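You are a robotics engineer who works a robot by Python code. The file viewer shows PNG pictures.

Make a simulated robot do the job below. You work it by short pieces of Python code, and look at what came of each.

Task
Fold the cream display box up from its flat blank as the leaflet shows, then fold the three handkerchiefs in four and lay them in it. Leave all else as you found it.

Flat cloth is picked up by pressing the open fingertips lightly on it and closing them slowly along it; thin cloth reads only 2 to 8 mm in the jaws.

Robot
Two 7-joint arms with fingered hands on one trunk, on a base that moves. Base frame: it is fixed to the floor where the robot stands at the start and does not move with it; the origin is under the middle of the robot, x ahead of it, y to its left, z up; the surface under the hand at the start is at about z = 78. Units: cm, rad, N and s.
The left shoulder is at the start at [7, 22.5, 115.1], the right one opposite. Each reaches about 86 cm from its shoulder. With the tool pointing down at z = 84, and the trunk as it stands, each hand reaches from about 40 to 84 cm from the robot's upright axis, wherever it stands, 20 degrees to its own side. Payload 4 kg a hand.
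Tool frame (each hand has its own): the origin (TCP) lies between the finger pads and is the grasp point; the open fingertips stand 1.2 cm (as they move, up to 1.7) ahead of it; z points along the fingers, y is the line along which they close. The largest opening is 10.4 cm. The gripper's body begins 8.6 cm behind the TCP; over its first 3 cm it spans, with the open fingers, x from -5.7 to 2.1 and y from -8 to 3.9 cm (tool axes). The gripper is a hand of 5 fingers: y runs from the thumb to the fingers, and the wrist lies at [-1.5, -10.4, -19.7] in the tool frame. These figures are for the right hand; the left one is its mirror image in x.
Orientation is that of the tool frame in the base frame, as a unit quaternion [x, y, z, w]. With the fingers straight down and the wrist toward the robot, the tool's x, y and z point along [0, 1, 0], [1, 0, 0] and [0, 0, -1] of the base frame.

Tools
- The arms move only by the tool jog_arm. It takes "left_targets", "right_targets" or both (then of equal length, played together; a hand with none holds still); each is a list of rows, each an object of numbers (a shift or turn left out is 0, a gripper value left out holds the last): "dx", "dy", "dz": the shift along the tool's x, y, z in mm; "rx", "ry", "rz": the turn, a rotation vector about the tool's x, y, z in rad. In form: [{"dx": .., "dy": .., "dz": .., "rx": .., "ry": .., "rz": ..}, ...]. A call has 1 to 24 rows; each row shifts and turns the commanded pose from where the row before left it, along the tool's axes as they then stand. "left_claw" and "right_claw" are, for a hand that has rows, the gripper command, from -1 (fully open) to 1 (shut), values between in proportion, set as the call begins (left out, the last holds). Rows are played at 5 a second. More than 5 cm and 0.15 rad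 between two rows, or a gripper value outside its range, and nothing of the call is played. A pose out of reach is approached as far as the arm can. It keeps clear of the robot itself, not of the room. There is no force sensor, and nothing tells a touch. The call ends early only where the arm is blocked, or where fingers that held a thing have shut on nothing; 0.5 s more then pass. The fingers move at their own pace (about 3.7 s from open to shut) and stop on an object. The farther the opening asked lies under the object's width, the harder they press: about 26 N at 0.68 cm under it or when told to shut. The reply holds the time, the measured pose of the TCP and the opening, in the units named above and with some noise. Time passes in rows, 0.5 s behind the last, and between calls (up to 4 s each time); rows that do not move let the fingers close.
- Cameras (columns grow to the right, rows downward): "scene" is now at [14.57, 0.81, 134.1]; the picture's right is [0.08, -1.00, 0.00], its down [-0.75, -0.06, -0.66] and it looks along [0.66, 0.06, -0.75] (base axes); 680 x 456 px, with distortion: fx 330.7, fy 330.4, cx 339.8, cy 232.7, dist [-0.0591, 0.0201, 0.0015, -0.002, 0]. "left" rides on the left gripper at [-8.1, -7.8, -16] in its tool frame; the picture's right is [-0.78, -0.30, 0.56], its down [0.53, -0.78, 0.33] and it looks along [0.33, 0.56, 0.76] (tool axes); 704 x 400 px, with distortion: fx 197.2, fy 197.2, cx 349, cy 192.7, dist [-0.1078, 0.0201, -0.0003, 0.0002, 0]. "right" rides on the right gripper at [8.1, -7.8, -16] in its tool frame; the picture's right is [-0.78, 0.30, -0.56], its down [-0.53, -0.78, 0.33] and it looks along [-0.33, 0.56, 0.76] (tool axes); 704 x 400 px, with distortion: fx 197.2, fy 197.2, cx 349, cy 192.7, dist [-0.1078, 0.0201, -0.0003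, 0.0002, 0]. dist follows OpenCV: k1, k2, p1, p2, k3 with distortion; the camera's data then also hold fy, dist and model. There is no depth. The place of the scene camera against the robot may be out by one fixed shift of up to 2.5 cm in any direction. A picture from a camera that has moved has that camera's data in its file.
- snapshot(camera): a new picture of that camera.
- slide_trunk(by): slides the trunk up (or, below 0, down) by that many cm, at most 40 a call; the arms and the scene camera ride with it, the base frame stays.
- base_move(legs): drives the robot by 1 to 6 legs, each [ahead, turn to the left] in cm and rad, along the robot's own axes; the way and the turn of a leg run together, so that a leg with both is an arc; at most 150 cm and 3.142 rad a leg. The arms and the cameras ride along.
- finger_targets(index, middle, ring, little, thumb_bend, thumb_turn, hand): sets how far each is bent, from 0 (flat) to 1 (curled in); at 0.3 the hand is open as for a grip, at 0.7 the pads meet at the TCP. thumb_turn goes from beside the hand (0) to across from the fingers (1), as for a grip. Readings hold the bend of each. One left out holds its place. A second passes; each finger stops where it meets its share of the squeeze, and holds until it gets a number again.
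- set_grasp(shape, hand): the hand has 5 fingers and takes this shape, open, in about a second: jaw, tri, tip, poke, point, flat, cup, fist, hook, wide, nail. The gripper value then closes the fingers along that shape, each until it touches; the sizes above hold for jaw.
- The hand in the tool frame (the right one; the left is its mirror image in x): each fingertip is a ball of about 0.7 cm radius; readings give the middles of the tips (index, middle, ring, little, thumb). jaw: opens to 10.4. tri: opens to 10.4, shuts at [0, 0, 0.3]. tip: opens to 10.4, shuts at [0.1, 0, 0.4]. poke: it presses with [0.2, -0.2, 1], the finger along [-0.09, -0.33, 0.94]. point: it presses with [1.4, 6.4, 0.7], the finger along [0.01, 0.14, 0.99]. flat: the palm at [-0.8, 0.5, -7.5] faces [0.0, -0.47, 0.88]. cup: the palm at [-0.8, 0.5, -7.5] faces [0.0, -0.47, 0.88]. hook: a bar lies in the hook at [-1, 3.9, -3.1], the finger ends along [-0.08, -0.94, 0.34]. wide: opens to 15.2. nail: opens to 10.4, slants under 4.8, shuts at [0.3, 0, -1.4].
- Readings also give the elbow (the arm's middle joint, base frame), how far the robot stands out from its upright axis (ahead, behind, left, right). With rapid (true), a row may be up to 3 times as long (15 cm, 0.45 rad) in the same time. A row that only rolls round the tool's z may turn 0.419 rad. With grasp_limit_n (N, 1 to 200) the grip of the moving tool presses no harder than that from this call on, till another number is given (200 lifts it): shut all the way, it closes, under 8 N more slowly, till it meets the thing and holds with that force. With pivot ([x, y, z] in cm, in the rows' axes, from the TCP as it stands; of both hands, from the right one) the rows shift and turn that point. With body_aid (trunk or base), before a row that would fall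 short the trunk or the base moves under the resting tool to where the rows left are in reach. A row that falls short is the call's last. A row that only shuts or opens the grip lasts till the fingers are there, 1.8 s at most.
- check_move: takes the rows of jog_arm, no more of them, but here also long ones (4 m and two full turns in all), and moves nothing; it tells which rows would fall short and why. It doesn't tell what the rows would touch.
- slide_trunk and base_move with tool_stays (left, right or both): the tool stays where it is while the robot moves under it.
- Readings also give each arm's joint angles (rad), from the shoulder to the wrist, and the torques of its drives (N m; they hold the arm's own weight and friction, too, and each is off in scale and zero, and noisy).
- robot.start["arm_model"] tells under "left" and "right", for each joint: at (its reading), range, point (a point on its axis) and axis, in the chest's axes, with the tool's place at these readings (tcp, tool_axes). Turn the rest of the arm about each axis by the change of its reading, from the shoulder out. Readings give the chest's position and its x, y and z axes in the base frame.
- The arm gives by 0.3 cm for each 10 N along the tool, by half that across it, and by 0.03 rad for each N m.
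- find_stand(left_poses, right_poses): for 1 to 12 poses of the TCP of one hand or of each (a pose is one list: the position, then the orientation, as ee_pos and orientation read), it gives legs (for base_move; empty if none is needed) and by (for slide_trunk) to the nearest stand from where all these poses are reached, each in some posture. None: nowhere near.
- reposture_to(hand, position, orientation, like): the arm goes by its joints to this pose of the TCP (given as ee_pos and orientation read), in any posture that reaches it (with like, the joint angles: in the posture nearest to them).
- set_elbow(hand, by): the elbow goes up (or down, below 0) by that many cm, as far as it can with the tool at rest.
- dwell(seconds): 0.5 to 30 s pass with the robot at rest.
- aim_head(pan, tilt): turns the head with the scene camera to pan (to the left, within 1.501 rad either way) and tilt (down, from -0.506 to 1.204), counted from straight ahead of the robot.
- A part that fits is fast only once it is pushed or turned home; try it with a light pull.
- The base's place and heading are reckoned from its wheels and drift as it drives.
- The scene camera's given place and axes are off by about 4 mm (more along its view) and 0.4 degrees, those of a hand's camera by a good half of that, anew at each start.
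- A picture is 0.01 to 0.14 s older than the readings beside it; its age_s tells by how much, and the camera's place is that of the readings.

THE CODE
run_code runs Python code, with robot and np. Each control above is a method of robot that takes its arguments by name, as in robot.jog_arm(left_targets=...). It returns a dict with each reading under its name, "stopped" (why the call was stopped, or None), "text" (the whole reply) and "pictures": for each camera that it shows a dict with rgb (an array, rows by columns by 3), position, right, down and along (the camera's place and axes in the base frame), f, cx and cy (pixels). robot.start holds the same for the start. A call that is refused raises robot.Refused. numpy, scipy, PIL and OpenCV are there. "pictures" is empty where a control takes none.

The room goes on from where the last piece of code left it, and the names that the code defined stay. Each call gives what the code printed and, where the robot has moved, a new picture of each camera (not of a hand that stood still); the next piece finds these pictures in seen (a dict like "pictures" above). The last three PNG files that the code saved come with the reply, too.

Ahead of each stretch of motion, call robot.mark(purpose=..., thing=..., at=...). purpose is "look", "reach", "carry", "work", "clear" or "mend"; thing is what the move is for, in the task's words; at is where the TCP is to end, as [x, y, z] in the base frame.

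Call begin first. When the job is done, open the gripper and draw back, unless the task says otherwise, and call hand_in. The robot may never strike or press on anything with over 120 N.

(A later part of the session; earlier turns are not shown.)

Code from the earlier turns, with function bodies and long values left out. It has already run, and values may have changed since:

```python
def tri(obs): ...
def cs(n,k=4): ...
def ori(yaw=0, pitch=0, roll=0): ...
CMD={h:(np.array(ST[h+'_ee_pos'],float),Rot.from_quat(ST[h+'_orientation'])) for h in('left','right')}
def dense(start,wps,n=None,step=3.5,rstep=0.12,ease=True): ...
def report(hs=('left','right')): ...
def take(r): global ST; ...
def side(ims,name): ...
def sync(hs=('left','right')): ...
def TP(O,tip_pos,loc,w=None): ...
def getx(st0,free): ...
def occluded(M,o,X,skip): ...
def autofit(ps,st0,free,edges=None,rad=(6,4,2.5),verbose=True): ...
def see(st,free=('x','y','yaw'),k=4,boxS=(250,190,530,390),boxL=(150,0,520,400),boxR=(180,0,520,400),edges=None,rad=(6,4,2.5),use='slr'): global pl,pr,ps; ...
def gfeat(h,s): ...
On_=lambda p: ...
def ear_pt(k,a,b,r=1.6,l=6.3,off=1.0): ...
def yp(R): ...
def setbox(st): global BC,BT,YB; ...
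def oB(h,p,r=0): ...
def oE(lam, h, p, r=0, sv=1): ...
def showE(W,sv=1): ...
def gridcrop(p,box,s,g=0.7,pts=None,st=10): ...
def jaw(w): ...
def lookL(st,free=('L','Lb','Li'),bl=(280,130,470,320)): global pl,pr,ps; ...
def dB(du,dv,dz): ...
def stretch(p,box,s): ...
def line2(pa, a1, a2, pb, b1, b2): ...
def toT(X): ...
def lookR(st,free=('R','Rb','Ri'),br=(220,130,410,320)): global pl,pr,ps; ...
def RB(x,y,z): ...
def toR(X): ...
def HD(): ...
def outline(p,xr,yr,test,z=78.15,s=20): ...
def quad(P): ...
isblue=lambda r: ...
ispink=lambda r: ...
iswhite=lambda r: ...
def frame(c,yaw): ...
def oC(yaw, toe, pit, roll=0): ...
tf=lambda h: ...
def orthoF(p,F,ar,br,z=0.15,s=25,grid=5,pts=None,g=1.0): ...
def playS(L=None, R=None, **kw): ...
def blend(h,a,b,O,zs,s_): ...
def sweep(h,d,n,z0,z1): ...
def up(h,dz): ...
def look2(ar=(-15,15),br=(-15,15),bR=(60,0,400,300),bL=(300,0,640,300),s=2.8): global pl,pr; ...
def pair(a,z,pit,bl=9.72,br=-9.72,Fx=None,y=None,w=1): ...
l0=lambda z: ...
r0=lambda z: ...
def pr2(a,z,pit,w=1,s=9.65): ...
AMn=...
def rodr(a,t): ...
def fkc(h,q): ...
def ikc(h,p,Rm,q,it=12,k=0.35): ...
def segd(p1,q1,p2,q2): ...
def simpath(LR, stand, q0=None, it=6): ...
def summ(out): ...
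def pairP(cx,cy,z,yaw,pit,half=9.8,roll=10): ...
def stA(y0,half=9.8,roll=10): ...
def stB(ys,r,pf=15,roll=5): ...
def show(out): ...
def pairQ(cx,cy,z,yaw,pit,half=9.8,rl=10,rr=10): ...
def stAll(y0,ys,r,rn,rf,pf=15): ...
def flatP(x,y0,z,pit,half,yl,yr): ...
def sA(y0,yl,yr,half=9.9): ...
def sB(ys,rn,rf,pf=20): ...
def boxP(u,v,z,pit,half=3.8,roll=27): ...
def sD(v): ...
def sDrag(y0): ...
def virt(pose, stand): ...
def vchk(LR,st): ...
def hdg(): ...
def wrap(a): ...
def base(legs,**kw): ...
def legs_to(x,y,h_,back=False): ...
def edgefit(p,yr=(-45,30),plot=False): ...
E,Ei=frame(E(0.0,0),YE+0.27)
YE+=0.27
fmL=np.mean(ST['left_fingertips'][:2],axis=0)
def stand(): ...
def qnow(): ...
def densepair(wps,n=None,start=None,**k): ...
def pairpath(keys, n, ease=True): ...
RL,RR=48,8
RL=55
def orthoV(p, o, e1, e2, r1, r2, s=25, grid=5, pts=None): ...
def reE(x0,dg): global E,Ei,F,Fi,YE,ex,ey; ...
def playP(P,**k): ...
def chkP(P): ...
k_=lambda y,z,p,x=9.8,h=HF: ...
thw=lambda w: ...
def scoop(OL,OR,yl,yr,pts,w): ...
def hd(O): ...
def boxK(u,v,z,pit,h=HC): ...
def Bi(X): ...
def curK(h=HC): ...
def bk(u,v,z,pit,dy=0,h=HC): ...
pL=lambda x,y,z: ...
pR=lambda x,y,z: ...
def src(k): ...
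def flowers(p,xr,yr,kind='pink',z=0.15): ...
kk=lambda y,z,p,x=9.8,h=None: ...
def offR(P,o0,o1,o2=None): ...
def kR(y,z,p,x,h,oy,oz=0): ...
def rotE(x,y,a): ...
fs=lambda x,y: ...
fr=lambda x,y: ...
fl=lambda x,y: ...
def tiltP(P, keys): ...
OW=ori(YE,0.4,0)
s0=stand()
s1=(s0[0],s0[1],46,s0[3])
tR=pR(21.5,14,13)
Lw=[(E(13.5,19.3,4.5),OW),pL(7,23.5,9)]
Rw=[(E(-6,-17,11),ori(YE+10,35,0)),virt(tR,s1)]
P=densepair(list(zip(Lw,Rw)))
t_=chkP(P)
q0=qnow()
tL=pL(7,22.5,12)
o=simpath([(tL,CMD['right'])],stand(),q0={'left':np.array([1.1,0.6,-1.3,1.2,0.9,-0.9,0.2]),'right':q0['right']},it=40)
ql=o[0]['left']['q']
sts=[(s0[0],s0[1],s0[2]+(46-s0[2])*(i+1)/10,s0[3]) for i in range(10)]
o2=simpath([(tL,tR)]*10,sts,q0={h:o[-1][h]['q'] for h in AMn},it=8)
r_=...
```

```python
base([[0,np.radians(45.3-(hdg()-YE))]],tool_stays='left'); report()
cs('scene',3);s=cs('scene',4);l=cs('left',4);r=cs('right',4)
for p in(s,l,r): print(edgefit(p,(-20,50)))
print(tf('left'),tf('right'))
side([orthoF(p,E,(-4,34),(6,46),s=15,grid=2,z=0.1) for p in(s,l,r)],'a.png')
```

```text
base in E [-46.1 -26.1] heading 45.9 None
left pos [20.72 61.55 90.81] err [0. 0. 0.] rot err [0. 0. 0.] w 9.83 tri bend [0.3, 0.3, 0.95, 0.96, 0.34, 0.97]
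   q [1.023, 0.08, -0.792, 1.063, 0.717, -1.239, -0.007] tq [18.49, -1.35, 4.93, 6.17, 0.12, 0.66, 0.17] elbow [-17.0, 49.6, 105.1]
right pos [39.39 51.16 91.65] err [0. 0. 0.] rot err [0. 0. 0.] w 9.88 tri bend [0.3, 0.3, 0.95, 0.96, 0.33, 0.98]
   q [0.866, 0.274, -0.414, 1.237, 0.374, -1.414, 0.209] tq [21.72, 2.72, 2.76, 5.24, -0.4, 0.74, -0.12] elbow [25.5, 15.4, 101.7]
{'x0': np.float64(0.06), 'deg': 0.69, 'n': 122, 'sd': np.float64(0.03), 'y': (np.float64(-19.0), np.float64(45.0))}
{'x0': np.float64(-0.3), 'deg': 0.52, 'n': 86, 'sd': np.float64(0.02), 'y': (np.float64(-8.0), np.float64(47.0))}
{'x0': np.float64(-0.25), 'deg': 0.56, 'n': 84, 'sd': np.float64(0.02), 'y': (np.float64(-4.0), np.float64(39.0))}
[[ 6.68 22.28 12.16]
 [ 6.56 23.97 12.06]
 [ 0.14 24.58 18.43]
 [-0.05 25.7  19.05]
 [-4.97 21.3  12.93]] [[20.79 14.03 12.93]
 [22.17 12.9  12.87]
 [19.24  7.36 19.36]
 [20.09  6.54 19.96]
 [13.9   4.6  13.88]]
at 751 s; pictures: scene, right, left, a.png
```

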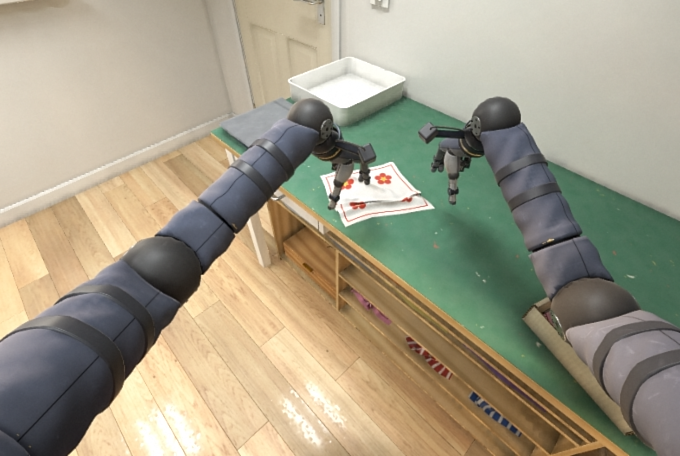

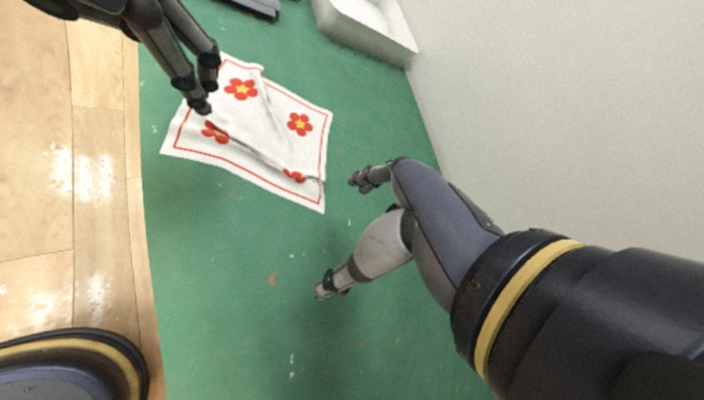

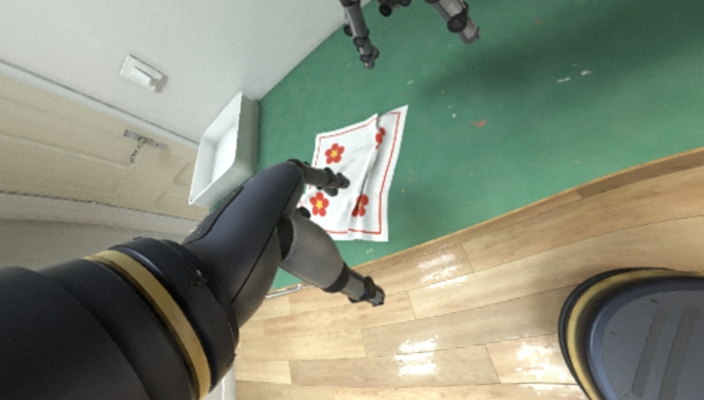

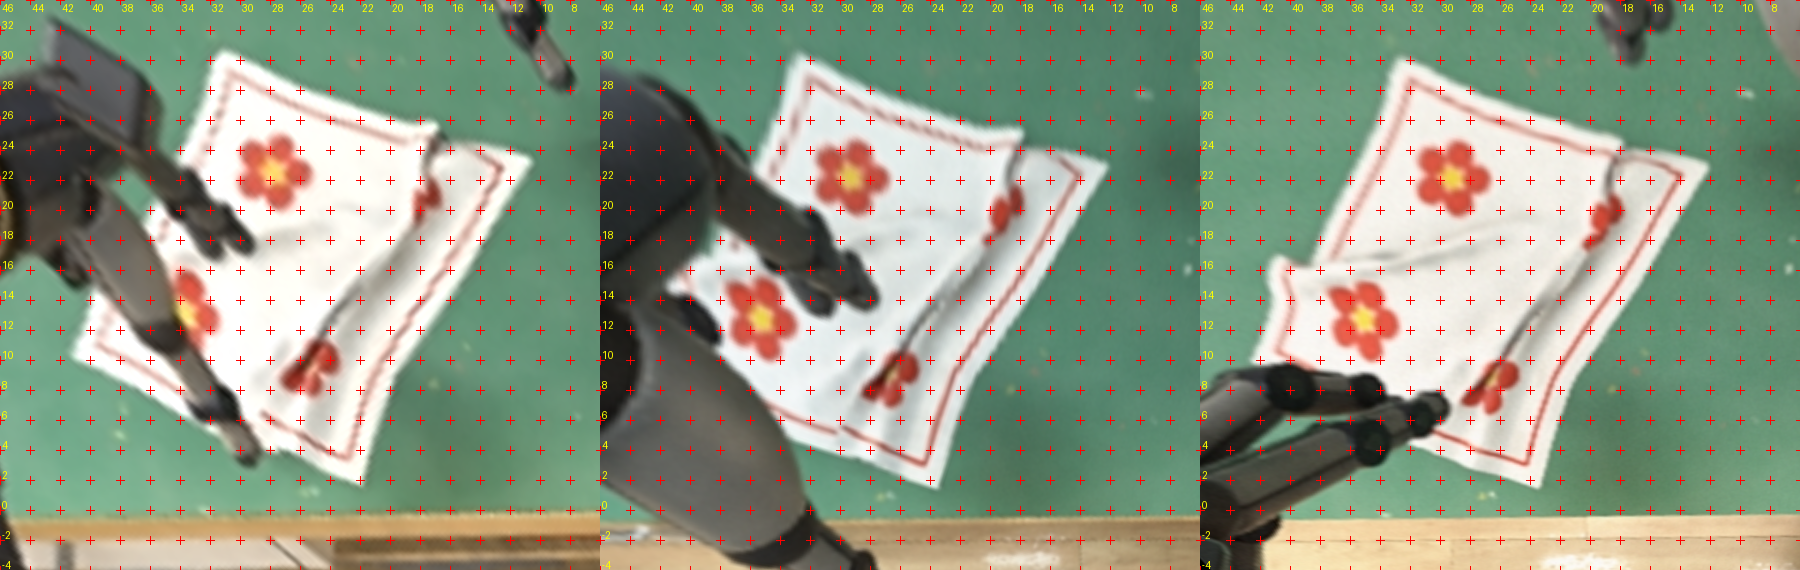

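```python
reE(-0.28,0.54); OLd=ori(YE+8,-4,0);ORd=ori(YE+50,-4,-2)
a0=(6.1,24.5); b0=(21.4,15.4); ZD=0.52
P=densepair([(pL(*a0,1.8),pR(*b0,1.8)),(pL(*a0,ZD)+(4,),pR(*b0,ZD)+(4,))],7)
P2=densepair([(pL(4.4,20.5,ZD),pR(19.9,11.8,ZD)),(pL(2.6,12,ZD),pR(19.5,6.0,ZD))],12,start=P[-1][:2] if False else (P[-1][0][:2],P[-1][1][:2]))
t_=chkP(P+P2); print(t_,summ(simpath(P+P2,stand(),q0=qnow(),it=5)))
if t_.startswith('every'):
    robot.mark(purpose='mend',thing='white handkerchief',at=[float(x) for x in pR(19,-4.5,ZD)[0]])
    playP(P,quiet=True); print(tf('left')[[0,1,4]],tf('right')[[0,1,4]])
    playP(P2); print(tf('left')[[0,1,4]],tf('right')[[0,1,4]])
    s=cs('scene',3);l=cs('left',3);r=cs('right',3)
    side([orthoF(p,E,(-4,34),(-2,42),s=13.5,grid=2,z=0.1) for p in(s,l,r)],'a.png')
```

```text
every row is in reach {'err': np.float64(0.02), 'mg': np.float64(0.44), 'arm': np.float64(27.0), 'trunk': np.float64(39.3), 'tab': np.float64(21.3)}
[[ 6.27 23.7   0.91]
 [ 6.12 25.37  0.9 ]
 [-5.39 22.82  1.6 ]] [[20.71 16.    0.82]
 [22.1  14.88  0.77]
 [13.88  6.51  1.73]]
left pos [18.13 50.17 79.56] err [-0.03  0.16  0.24] rot err [ 0.004 -0.012  0.005] w 9.83 tri bend [0.3, 0.3, 0.95, 0.96, 0.34, 0.97]
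   q [0.691, 0.112, -0.906, 1.363, 0.473, -1.159, 0.22] tq [11.25, -4.41, 2.81, 5.73, 0.65, 0.13, 0.13] elbow [-21.7, 44.4, 96.5]
right pos [38.22 43.68 79.56] err [-0.11  0.14  0.31] rot err [ 0.011 -0.001  0.003] w 10.34 tri bend [0.3, 0.3, 0.95, 0.96, 0.3, 0.97]
   q [0.525, 0.382, -0.38, 1.4, 0.375, -1.206, 0.201] tq [15.23, 6.2, 2.89, 3.69, -0.38, -0.01, -0.14] elbow [23.5, 6.5, 95.3]
[[ 2.77 11.41  0.97]
 [ 2.56 13.12  0.82]
 [-8.9  10.53  1.62]] [[18.74  6.71  0.9 ]
 [20.13  5.59  0.84]
 [11.93 -2.8   1.73]]
at 755 s; pictures: scene, right, left, a.png
```

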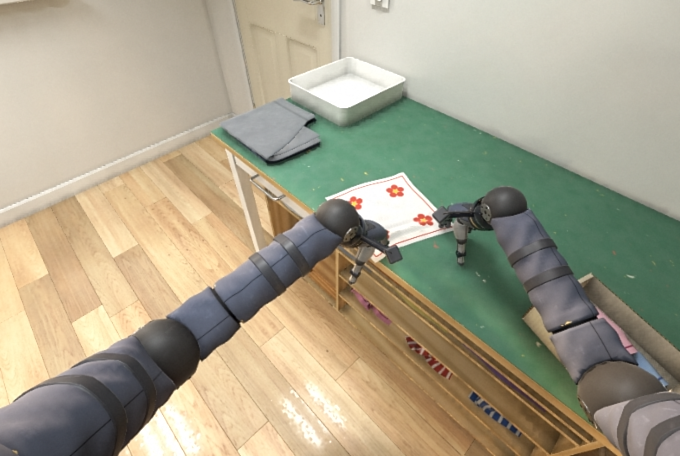

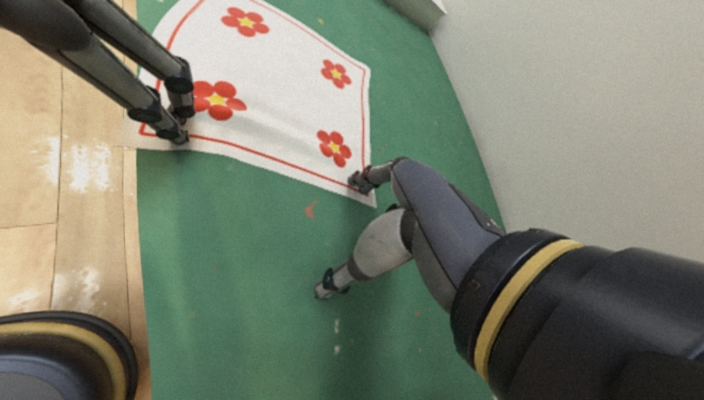

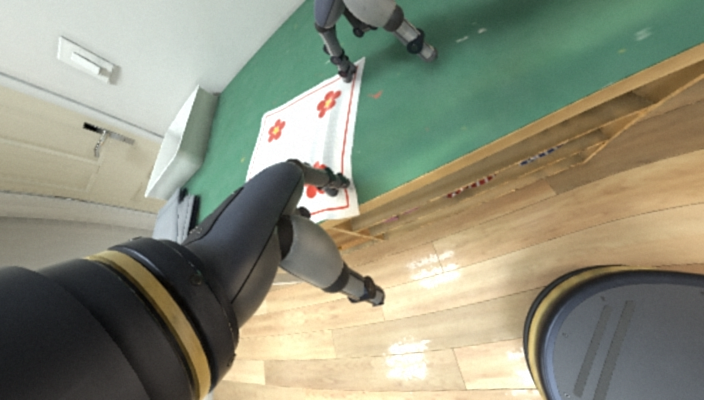

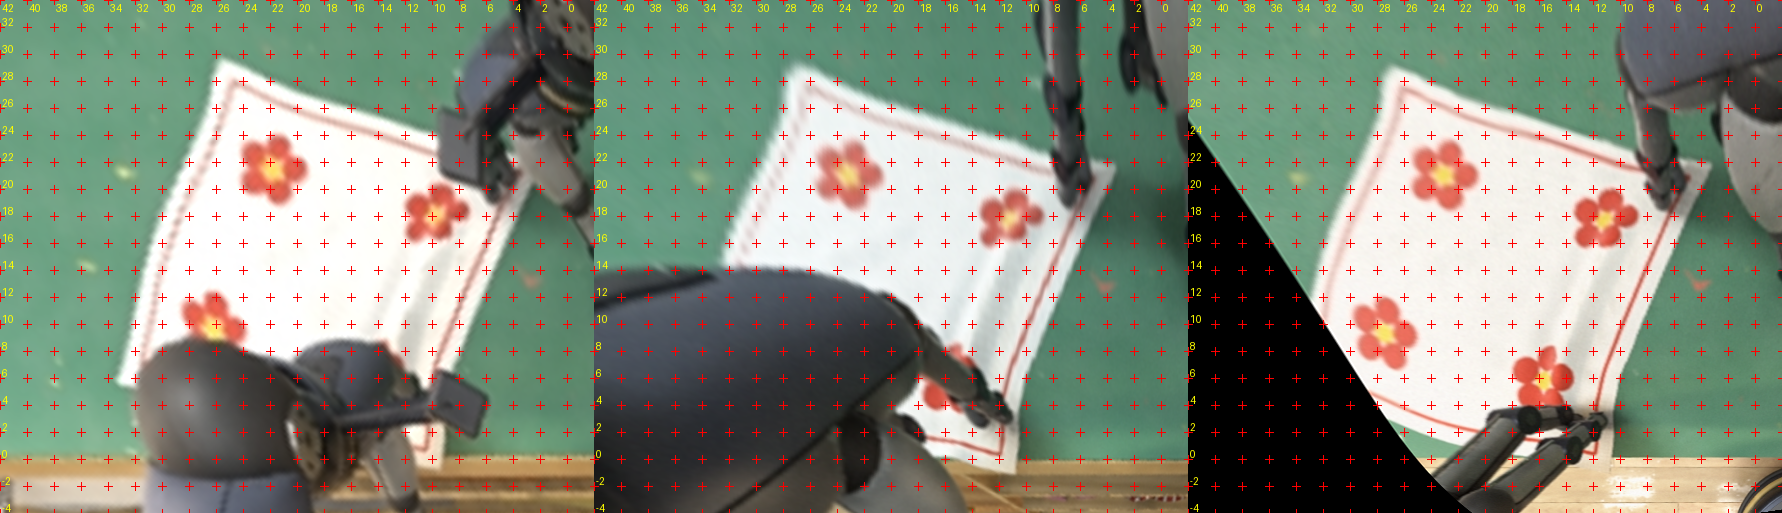

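```python
P2=densepair([(pL(1.7,3.5,ZD-0.08),pR(19.35,1.3,ZD)),(pL(1.2,-5.3,ZD-0.08),pR(19.2,-5.4,ZD))],15)
t_=chkP(P2); print(t_,summ(simpath(P2,stand(),q0=qnow(),it=5)))
if t_.startswith('every'):
    robot.mark(purpose='carry',thing='white handkerchief',at=[float(x) for x in P2[-1][1][0]])
    playP(P2); print(tf('left')[[0,1,4]],tf('right')[[0,1,4]])
    s=cs('scene',3);l=cs('left',3);r=cs('right',3)
    for p in(s,l,r): print(flowers(p,(-4,34),(-12,30),'white'))
    side([orthoF(p,E,(-6,30),(-12,26),s=15.5,grid=2,z=0.1) for p in(s,l,r)],'a.png')
```

```text
every row is in reach {'err': np.float64(0.04), 'mg': np.float64(0.37), 'arm': np.float64(24.6), 'trunk': np.float64(31.9), 'tab': np.float64(20.7)}
left pos [19.58 32.96 79.53] err [-0.01  0.25  0.29] rot err [ 0.006 -0.016  0.008] w 9.83 tri bend [0.3, 0.3, 0.95, 0.96, 0.34, 0.97]
   q [0.614, -0.023, -1.194, 1.562, 0.229, -1.309, 0.627] tq [8.4, -6.49, 2.06, 5.61, 1.16, 0.33, 0.13] elbow [-19.2, 39.7, 94.5]
right pos [39.79 32.46 79.52] err [-0.1   0.22  0.27] rot err [ 0.012 -0.004  0.005] w 10.34 tri bend [0.3, 0.3, 0.95, 0.96, 0.3, 0.97]
   q [0.246, 0.606, -0.225, 1.689, 0.522, -1.203, 0.171] tq [9.95, 10.32, 3.44, 3.23, -0.45, -0.29, -0.16] elbow [24.1, -4.4, 95.0]
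[[  1.4   -5.79   0.96]
 [  1.28  -4.17   0.83]
 [-10.27  -6.7    1.56]] [[ 18.45  -4.61   0.87]
 [ 19.85  -5.72   0.81]
 [ 11.66 -14.13   1.68]]
[(3.36, 10.36), (15.96, 9.94), (16.43, -2.61)]
[]
[(3.14, 11.66), (3.59, -0.79), (15.63, 11.19), (16.03, -1.16)]
at 758 s; pictures: scene, right, left, a.png
```

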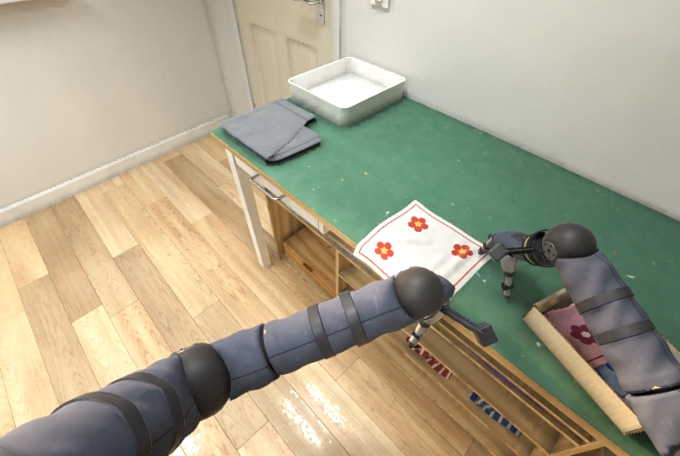

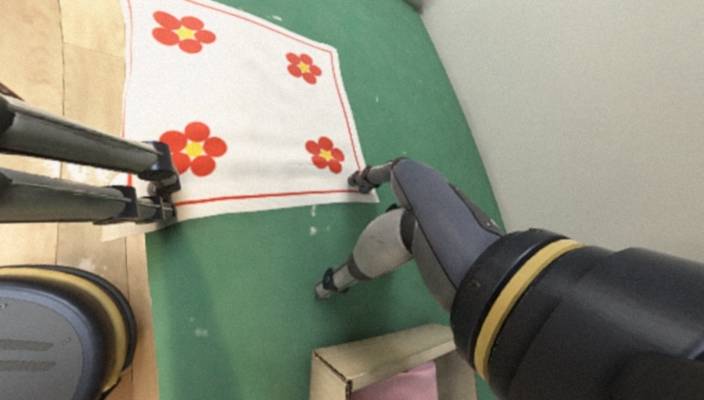

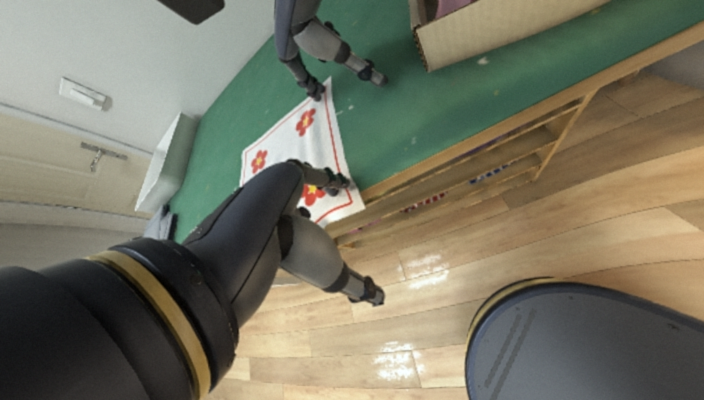

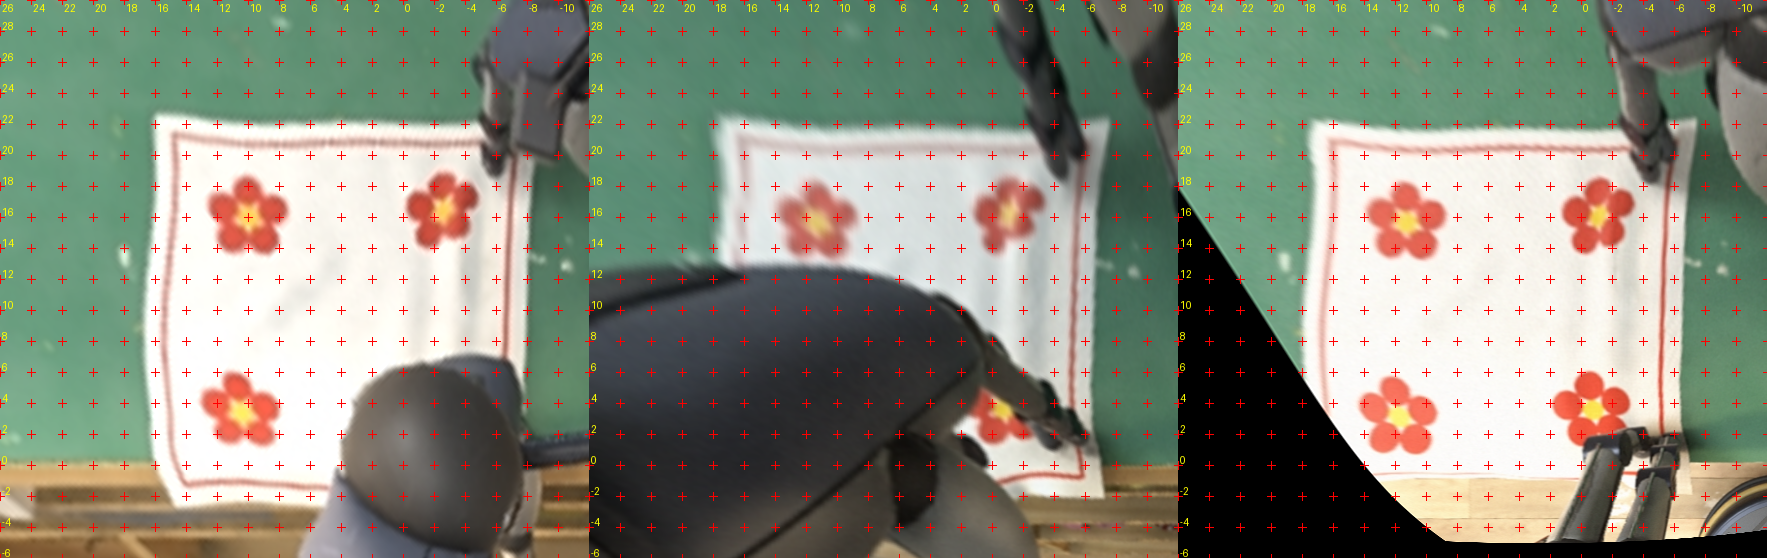

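```python
P0=[(pL(1.0,-5.3,ZD-0.08),pR(19.1,-5.4,ZD)),(pL(0.8,-5.3,ZD-0.05),pR(18.9,-5.4,ZD)),(pL(0.8,-5.2,ZD+0.2),pR(18.9,-5.3,ZD+0.2))]
OLf=ori(YE-24,52,0);ORf=ori(YE+25,52,0)
wps=[(pL(0.6,-4.3,3.3),pR(18.4,-5.3,3.3)),((E(-8,9,5),ori(YE-8,22,0)),(E(4,-8,7.5),ori(YE+38,20,0))),((E(-7.5,16,2.8),ori(YE-18,42,0)),(E(-5,-7.8,4.6),ori(YE+29,40,0))),((E(-7,18.2,0.5),OLf),(E(-7,-7.8,0.5),ORf))]
P=densepair(wps,start=P0[-1]); t_=chkP(P0+P); print(len(P),t_,summ(simpath(P0+P,stand(),q0=qnow(),it=5)))
if t_.startswith('every'):
    playP(P0,quiet=True)
    robot.mark(purpose='reach',thing='white handkerchief',at=[float(x) for x in E(-1.0,-4.8,1.05)])
    playP(P,lc=1-4.5/5.2,rc=1-4.5/5.2)
    print(tf('left'),tf('right'))
    l=cs('left',6);r=cs('right',6);s=cs('scene',6)
    print(flowers(s,(-4,40),(-14,26),'white'),edgefit(s))
    side([gridcrop(r,(160,80,400,300),3.6,1.0,st=20),gridcrop(l,(300,80,540,300),3.6,1.0,st=20)],'b.png')
```

```text
13 every row is in reach {'err': np.float64(0.12), 'mg': np.float64(0.19), 'arm': np.float64(24.7), 'trunk': np.float64(21.6), 'tab': np.float64(13.1)}
left pos [13.06 56.26 78.54] err [-0.06  0.01  0.04] rot err [-0.006  0.    -0.007] w 4.43 tri bend [0.53, 0.53, 0.95, 0.96, 0.53, 1.0]
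   q [1.096, 0.386, -2.161, 0.869, 0.906, 1.018, 0.49] tq [16.06, 0.98, 5.19, -0.68, 0.62, 1.01, 0.12] elbow [-25.8, 53.8, 105.8]
right pos [17.3  30.53 78.54] err [-0.05 -0.07  0.04] rot err [-0.002 -0.002  0.004] w 4.48 tri bend [0.52, 0.53, 0.95, 0.96, 0.52, 1.0]
   q [-0.393, 0.218, -0.656, 1.815, -1.738, -1.056, 1.785] tq [2.02, 0.77, -1.07, 6.91, -1.12, 0.01, -0.22] elbow [2.7, -13.1, 90.5]
[[ -5.52  16.58   2.58]
 [ -4.71  18.17   2.66]
 [-10.45  22.5    3.37]
 [-10.38  23.81   3.7 ]
 [ -8.51  18.92  -2.01]] [[ -5.44  -6.16   2.6 ]
 [ -4.73  -7.73   2.65]
 [-10.42 -12.13   3.42]
 [-10.37 -13.43   3.67]
 [ -8.54  -8.53  -2.01]]
[(3.3, 10.08), (3.67, -2.53), (15.83, 9.41), (16.23, -3.08)] {'x0': np.float64(0.32), 'deg': 0.14, 'n': 97, 'sd': np.float64(0.02), 'y': (np.float64(-44.0), np.float64(29.0))}
at 763 s; pictures: scene, right, left, b.png
```

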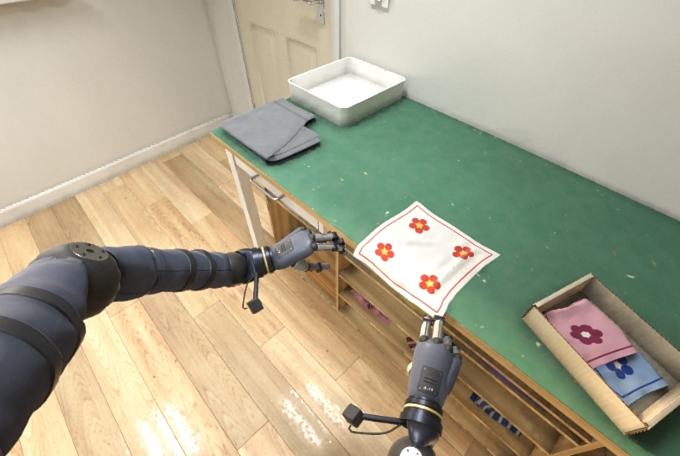

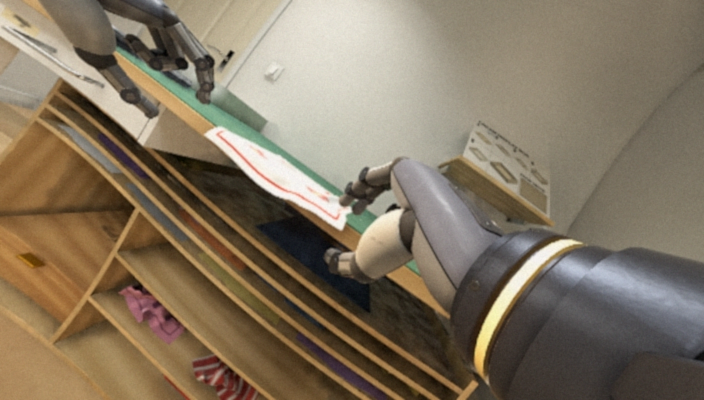

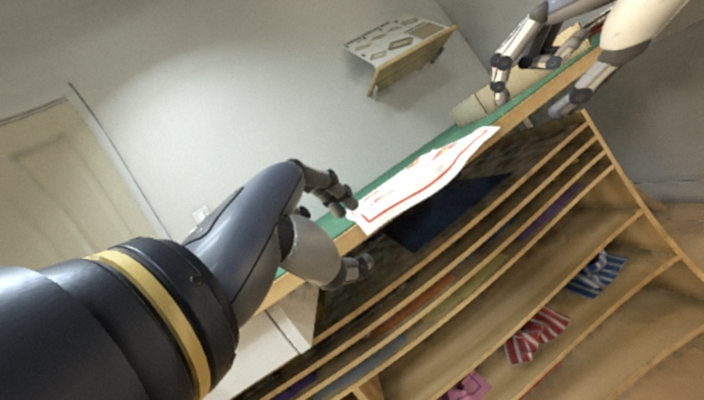

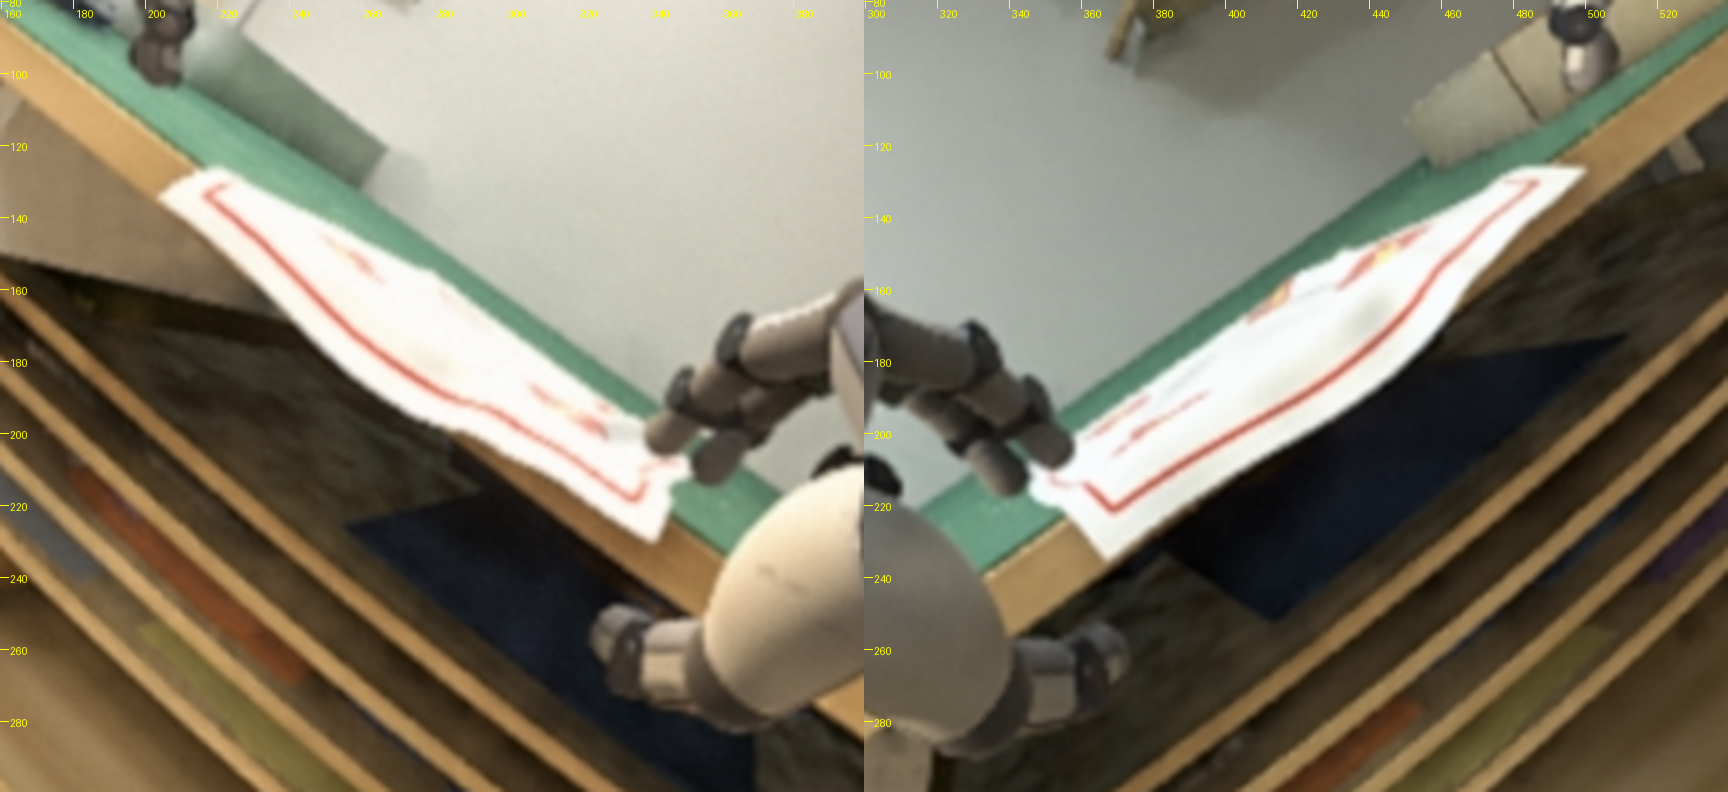

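```python
fr=lambda x,y:(160+x/3.6-.5,80+y/3.6-.5); fl=lambda x,y:(300+(x-864)/3.6-.5,80+y/3.6-.5)
for nm,a,b in [('NR',(655,544),(1587,169)),('NR line',(636,501),(1538,182)),('NL',(158,196),(1107,560)),('NL line',(207,194),(1113,512)),('mid',(400,408),(1330,425))]:
    X,e=tri([(r,fr(*a)),(l,fl(*b))]); print(nm,Ei(X).round(2),e)
HF0=10.05; DY=-1.5
fin=(E(-0.9,15.2,1.1),OLf),(E(-0.8,-4.9,1.05),ORf)
lift=[((E(1.5,14.8,9),ori(YE-14,42,-20)),(E(1.5,-5.3,9),ori(YE+20,40,3))),pairQ(4.5,3,18,16,24,HF0,42,RR),pairQ(7,0.7,25.5,48,8,HF0,RL,RR),pairQ(10,1+DY,24.8,90,0,HF0,RL,RR)]
P1=densepair(lift,start=fin); print(len(P1)); print(chkP([fin]+P1)); o=simpath([fin]*2+P1,stand(),q0=qnow(),it=5); print(summ(o)); show(o[1::3])
```

```text
NR [-1.89 -7.61 -1.08] [array([-0.1,  0.1]), array([-0.1, -0.1])]
NR line [-0.98 -6.12 -0.44] [array([-0.2,  0.3]), array([-0.2, -0.2])]
NL [-2.04 16.96 -1.98] [array([ 0., -0.]), array([0.1, 0.1])]
NL line [-1.17 15.78 -0.89] [array([-0.2,  0.2]), array([-0.1, -0.2])]
mid [ 3.49  5.37 -4.33] [array([-0.6,  0.7]), array([-0.5, -0.7])]
23
every row is in reach
{'err': np.float64(0.32), 'mg': np.float64(0.19), 'arm': np.float64(24.8), 'trunk': np.float64(28.2), 'tab': np.float64(12.4)}
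l e0.0 m0.68(j2) [ 0.8  0.3 -1.4  0.7  0.   0.8  0.8] el[-45.  17.  22.] | r e0.0 m0.26(j6) [ 0.5  0.6 -1.6  1.8 -1.  -1.7  1.9] el[ -4. -39.  18.] arm36 tr28 tab13
l e0.0 m0.72(j2) [ 1.   0.3 -1.6  0.9  0.1  0.7  1.2] el[-44.  21.  27.] | r e0.0 m0.28(j6) [ 0.5  0.7 -1.4  2.  -0.8 -1.7  1.8] el[ -2. -41.  20.] arm36 tr30 tab15
l e0.0 m0.80(j3) [ 1.2  0.4 -1.8  1.1  0.2  0.4  1.5] el[-45.  24.  33.] | r e0.0 m0.23(j4) [ 0.6  0.8 -1.2  2.3 -0.3 -1.7  1.6] el[  1. -43.  24.] arm35 tr35 tab20
l e0.0 m0.65(j3) [ 1.4  0.5 -1.9  1.4  0.7  0.2  1.5] el[-45.  25.  39.] | r e0.0 m0.20(j4) [ 0.7  1.  -0.9  2.3  0.2 -1.5  1.5] el[  3. -46.  30.] arm35 tr42 tab26
l e0.0 m0.58(j2) [ 0.6  0.2 -0.6  1.7  0.8 -0.9  0.6] el[-47.  12.  17.] | r e0.0 m0.35(j4) [ 0.8  1.1 -0.8  2.2  0.7 -1.2  1.1] el[  4. -49.  34.] arm34 tr38 tab28
l e0.0 m0.47(j2) [ 0.5  0.1 -0.6  1.9  0.4 -1.1  1.1] el[-46.   8.  15.] | r e0.0 m0.60(j4) [ 0.9  1.1 -0.7  1.9  1.1 -1.2  0.6] el[  5. -47.  34.] arm33 tr34 tab30
l e0.0 m0.36(j2) [ 0.5 -0.  -0.8  2.  -0.1 -1.3  1.5] el[-44.   5.  14.] | r e0.0 m0.71(j6) [ 0.9  0.9 -0.5  1.6  1.3 -1.3  0.1] el[  5. -42.  31.] arm33 tr30 tab30
l e0.0 m0.29(j2) [ 0.6 -0.1 -1.   1.9 -0.4 -1.6  2. ] el[-40.   5.  17.] | r e0.0 m0.53(j6) [ 1.   0.7 -0.5  1.3  1.3 -1.5 -0.4] el[  6. -35.  31.] arm29 tr29 tab28
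at 763 s; pictures: scene
```

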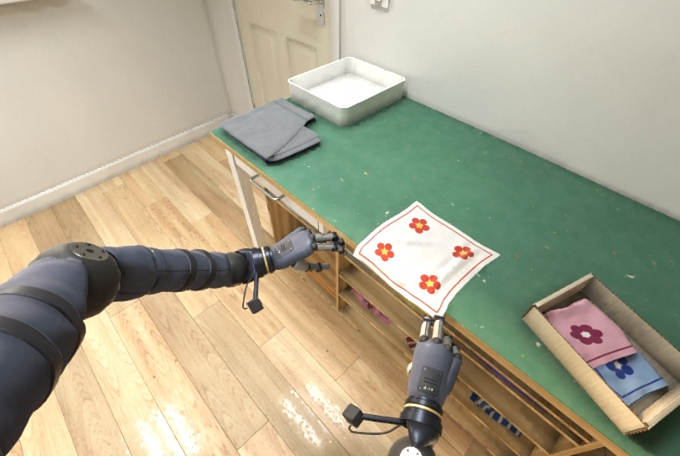

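```python
W=4.5
ptsL=[(-7.4,-2.5),(-5.8,-3.0),(-4.0,-3.3),(-2.4,-3.3),(-1.35,-3.1),(-1.15,-2.5),(-1.35,-1.8),(-1.6,-1.3),(-1.7,-0.9)]
ptsR=[(-7.4,-2.3),(-5.8,-2.5),(-4.0,-2.6),(-2.4,-2.6),(-1.35,-2.5),(-1.1,-2.0),(-1.05,-1.4),(-1.05,-0.9),(-1.05,-0.5)]
P=[(a[0],b[1]) for a,b in zip(scoop(OLf,ORf,14.9,-5.45,ptsL,W),scoop(OLf,ORf,14.9,-5.45,ptsR,W))]
fin=(E(-1.0,14.7,1.15),OLf),(E(-0.3,-5.3,1.5),ORf)
P2=[tuple((P[-1][k][0]+(fin[k][0]-P[-1][k][0])*min(1,(i+1)/8),fin[k][1]) for k in(0,1)) for i in range(9)]
t_=chkP(P+P2);print(t_)
if t_.startswith('every'):
    playP(P,quiet=True)
    print(tf('left')[4],tf('right')[4])
    l=cs('left',1);r=cs('right',1)
    side([gridcrop(r,(220,120,420,300),4.2,1,st=20),gridcrop(l,(280,120,480,300),4.2,1,st=20)],'a.png')
    playP(P2,lc=1,rc=1)
    print(tf('left'),tf('right'))
    l=cs('left',4);r=cs('right',4);s=cs('scene',4)
    side([gridcrop(r,(160,60,420,300),3.2,1,st=20),gridcrop(l,(280,60,540,300),3.2,1,st=20)],'b.png')
```

```text
every row is in reach
[-1.69 14.89 -0.92] [-1.08 -5.47 -0.58]
left pos [19.55 53.73 79.28] err [-0.06 -0.05  0.13] rot err [-0.005 -0.003 -0.004] w 0.0 tri bend [0.71, 0.7, 0.96, 0.97, 0.7, 1.0]
   q [1.077, 0.246, -2.087, 0.778, 0.888, 0.925, 0.52] tq [16.34, 0.79, 4.7, 0.08, 0.52, 0.71, 0.07] elbow [-21.6, 51.9, 104.8]
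right pos [23.53 34.14 79.51] err [-0.03 -0.02  0.01] rot err [-0.002  0.     0.005] w 0.0 tri bend [0.7, 0.71, 0.95, 0.96, 0.7, 1.0]
   q [-0.265, 0.229, -0.557, 1.789, -1.592, -0.944, 1.71] tq [4.79, 0.87, -0.35, 6.31, -1.08, 0.01, -0.19] elbow [5.4, -10.0, 89.4]
[[-1.29 13.82  0.86]
 [-0.08 15.27  1.35]
 [-4.61 18.98  4.17]
 [-4.62 20.17  4.5 ]
 [-1.15 14.89  0.36]] [[ -0.28  -4.21   1.54]
 [  0.53  -5.77   1.38]
 [ -3.68  -9.59   4.4 ]
 [ -3.62 -10.89   4.65]
 [ -0.62  -5.45   0.47]]
at 768 s; pictures: scene, right, left, a.png, b.png
```

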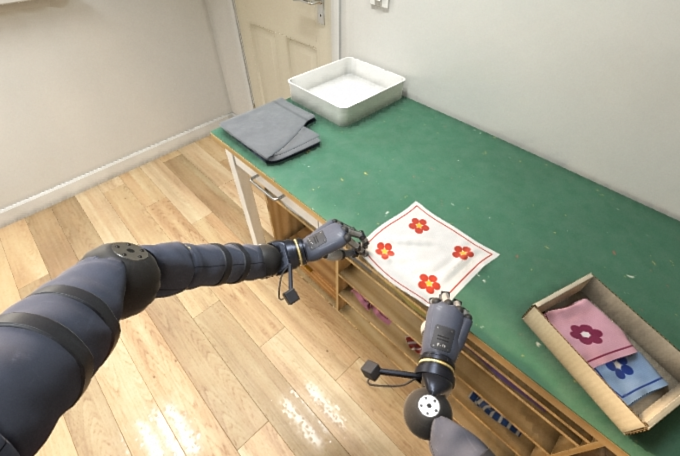

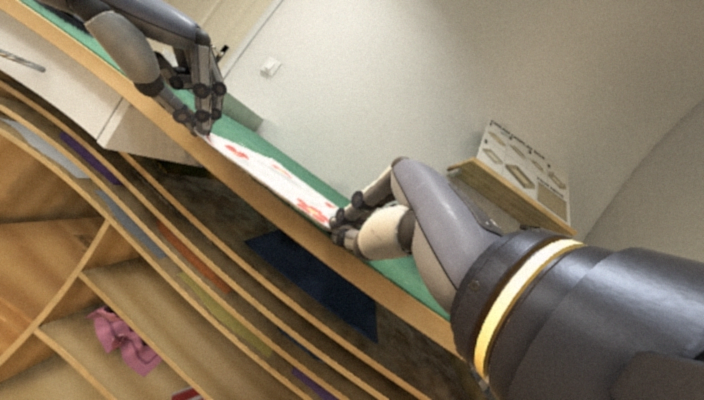

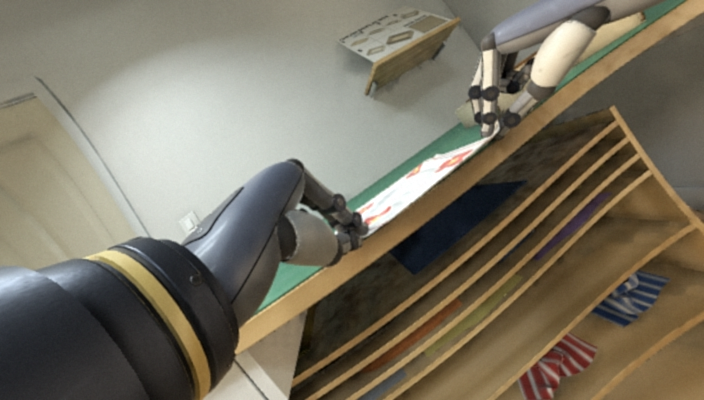

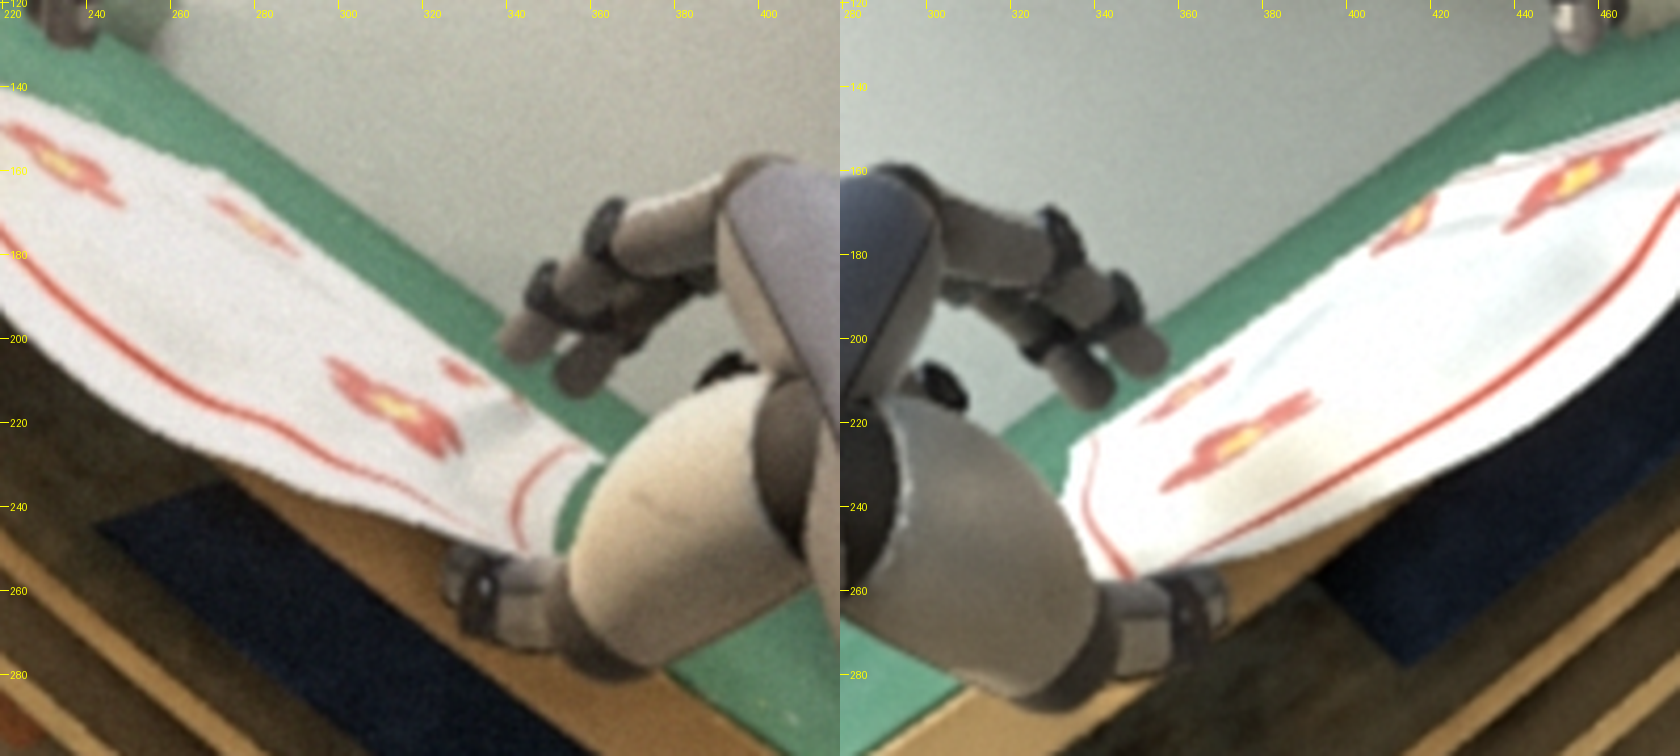

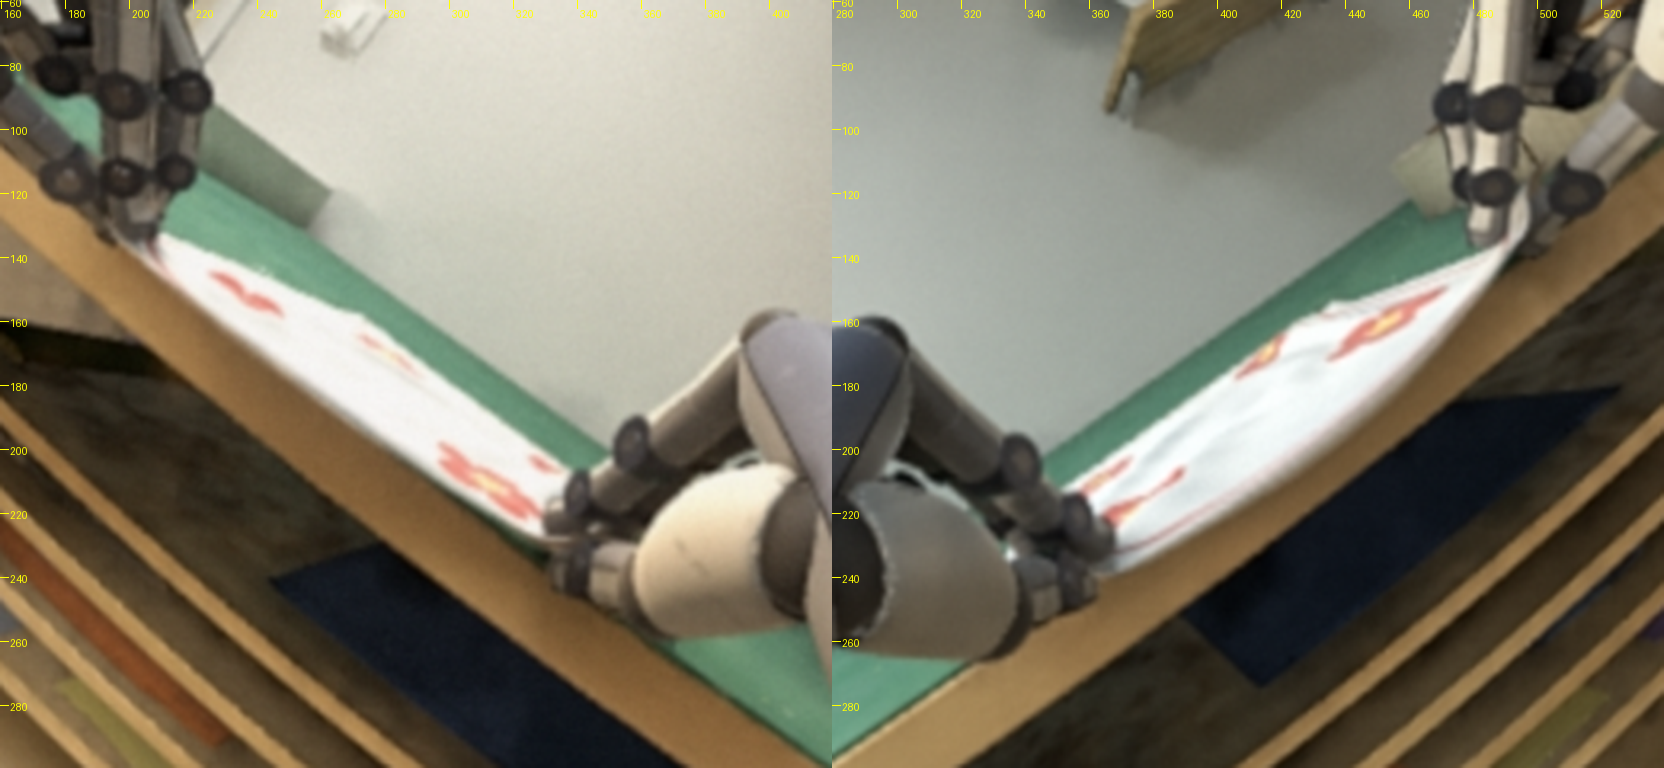

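```python
HF0=10.0; HF=10.05
lift=[((E(1.5,14.4,9),ori(YE-14,42,-20)),(E(2.0,-5.6,9),ori(YE+20,40,3))),pairQ(4.5,3,18,14,24,HF0,42,RR),pairQ(7,1.2,25.5,40,9,HF0,RL,RR)]
P1=densepair(lift,ease=False,n=14); 
P1=densepair(lift+[pairQ(8.8,0.2,25.4,65,4,HF0,RL,RR),pairQ(10,1+DY,25.0,90,0,HF,RL,RR)],24)
print([round(float(np.linalg.norm(p[0][0]-p[1][0])),1) for p in P1])
Pa=pairpath([kk(1,24.8,0),kk(2.4,22.4,2),kk(6,18.5,6),kk(10,14.5,10),kk(13,11,14),kk(15.3,9,15)],8)
Pb=pairpath([kk(15.3,9,15),kk(12.3,8.9,16),kk(8.5,7.6,19),kk(5.5,5.3,23),kk(3.5,2.3,30)],6)
t_=chkP(P1); print(t_); print(chkP(P1+Pa+Pb))
if t_.startswith('every'):
    robot.mark(purpose='carry',thing='white handkerchief',at=[float(x) for x in P1[-1][1][0]])
    playP(P1)
    cs('scene',4);s=cs('scene',4);l=cs('left',4);r=cs('right',4)
    side([gridcrop(r,(110,110,350,290),3.6,1,st=10),gridcrop(l,(280,190,500,320),3.9,1,st=10)],'b.png')
```

```text
[20.0, 20.0, 20.0, 20.0, 20.2, 20.5, 20.7, 20.8, 20.8, 20.8, 20.7, 20.6, 20.5, 20.4, 20.3, 20.2, 20.2, 20.1, 20.1, 20.1, 20.1, 20.1, 20.1, 20.1]
every row is in reach
every row is in reach
left pos [ 22.89  38.99 103.01] err [-0.13  0.06  0.01] rot err [-0.003  0.    -0.002] w 0.0 tri bend [0.71, 0.7, 1.0, 1.0, 0.7, 1.0]
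   q [0.876, -0.068, -1.285, 1.874, -0.222, -1.824, 2.36] tq [11.89, -4.91, 5.8, 4.72, -0.77, 0.5, 0.08] elbow [-14.5, 43.7, 100.6]
right pos [ 42.84  42.18 102.98] err [-0.01 -0.03 -0.02] rot err [ 0.001  0.001 -0.001] w 0.0 tri bend [0.68, 0.74, 1.0, 1.0, 0.7, 1.0]
   q [1.0, 0.449, -0.119, 1.168, 0.981, -1.752, -0.595] tq [21.36, 5.82, 2.09, 5.11, 0.43, 0.61, -0.2] elbow [30.7, 12.5, 106.7]
at 774 s; pictures: scene, right, left, b.png
```

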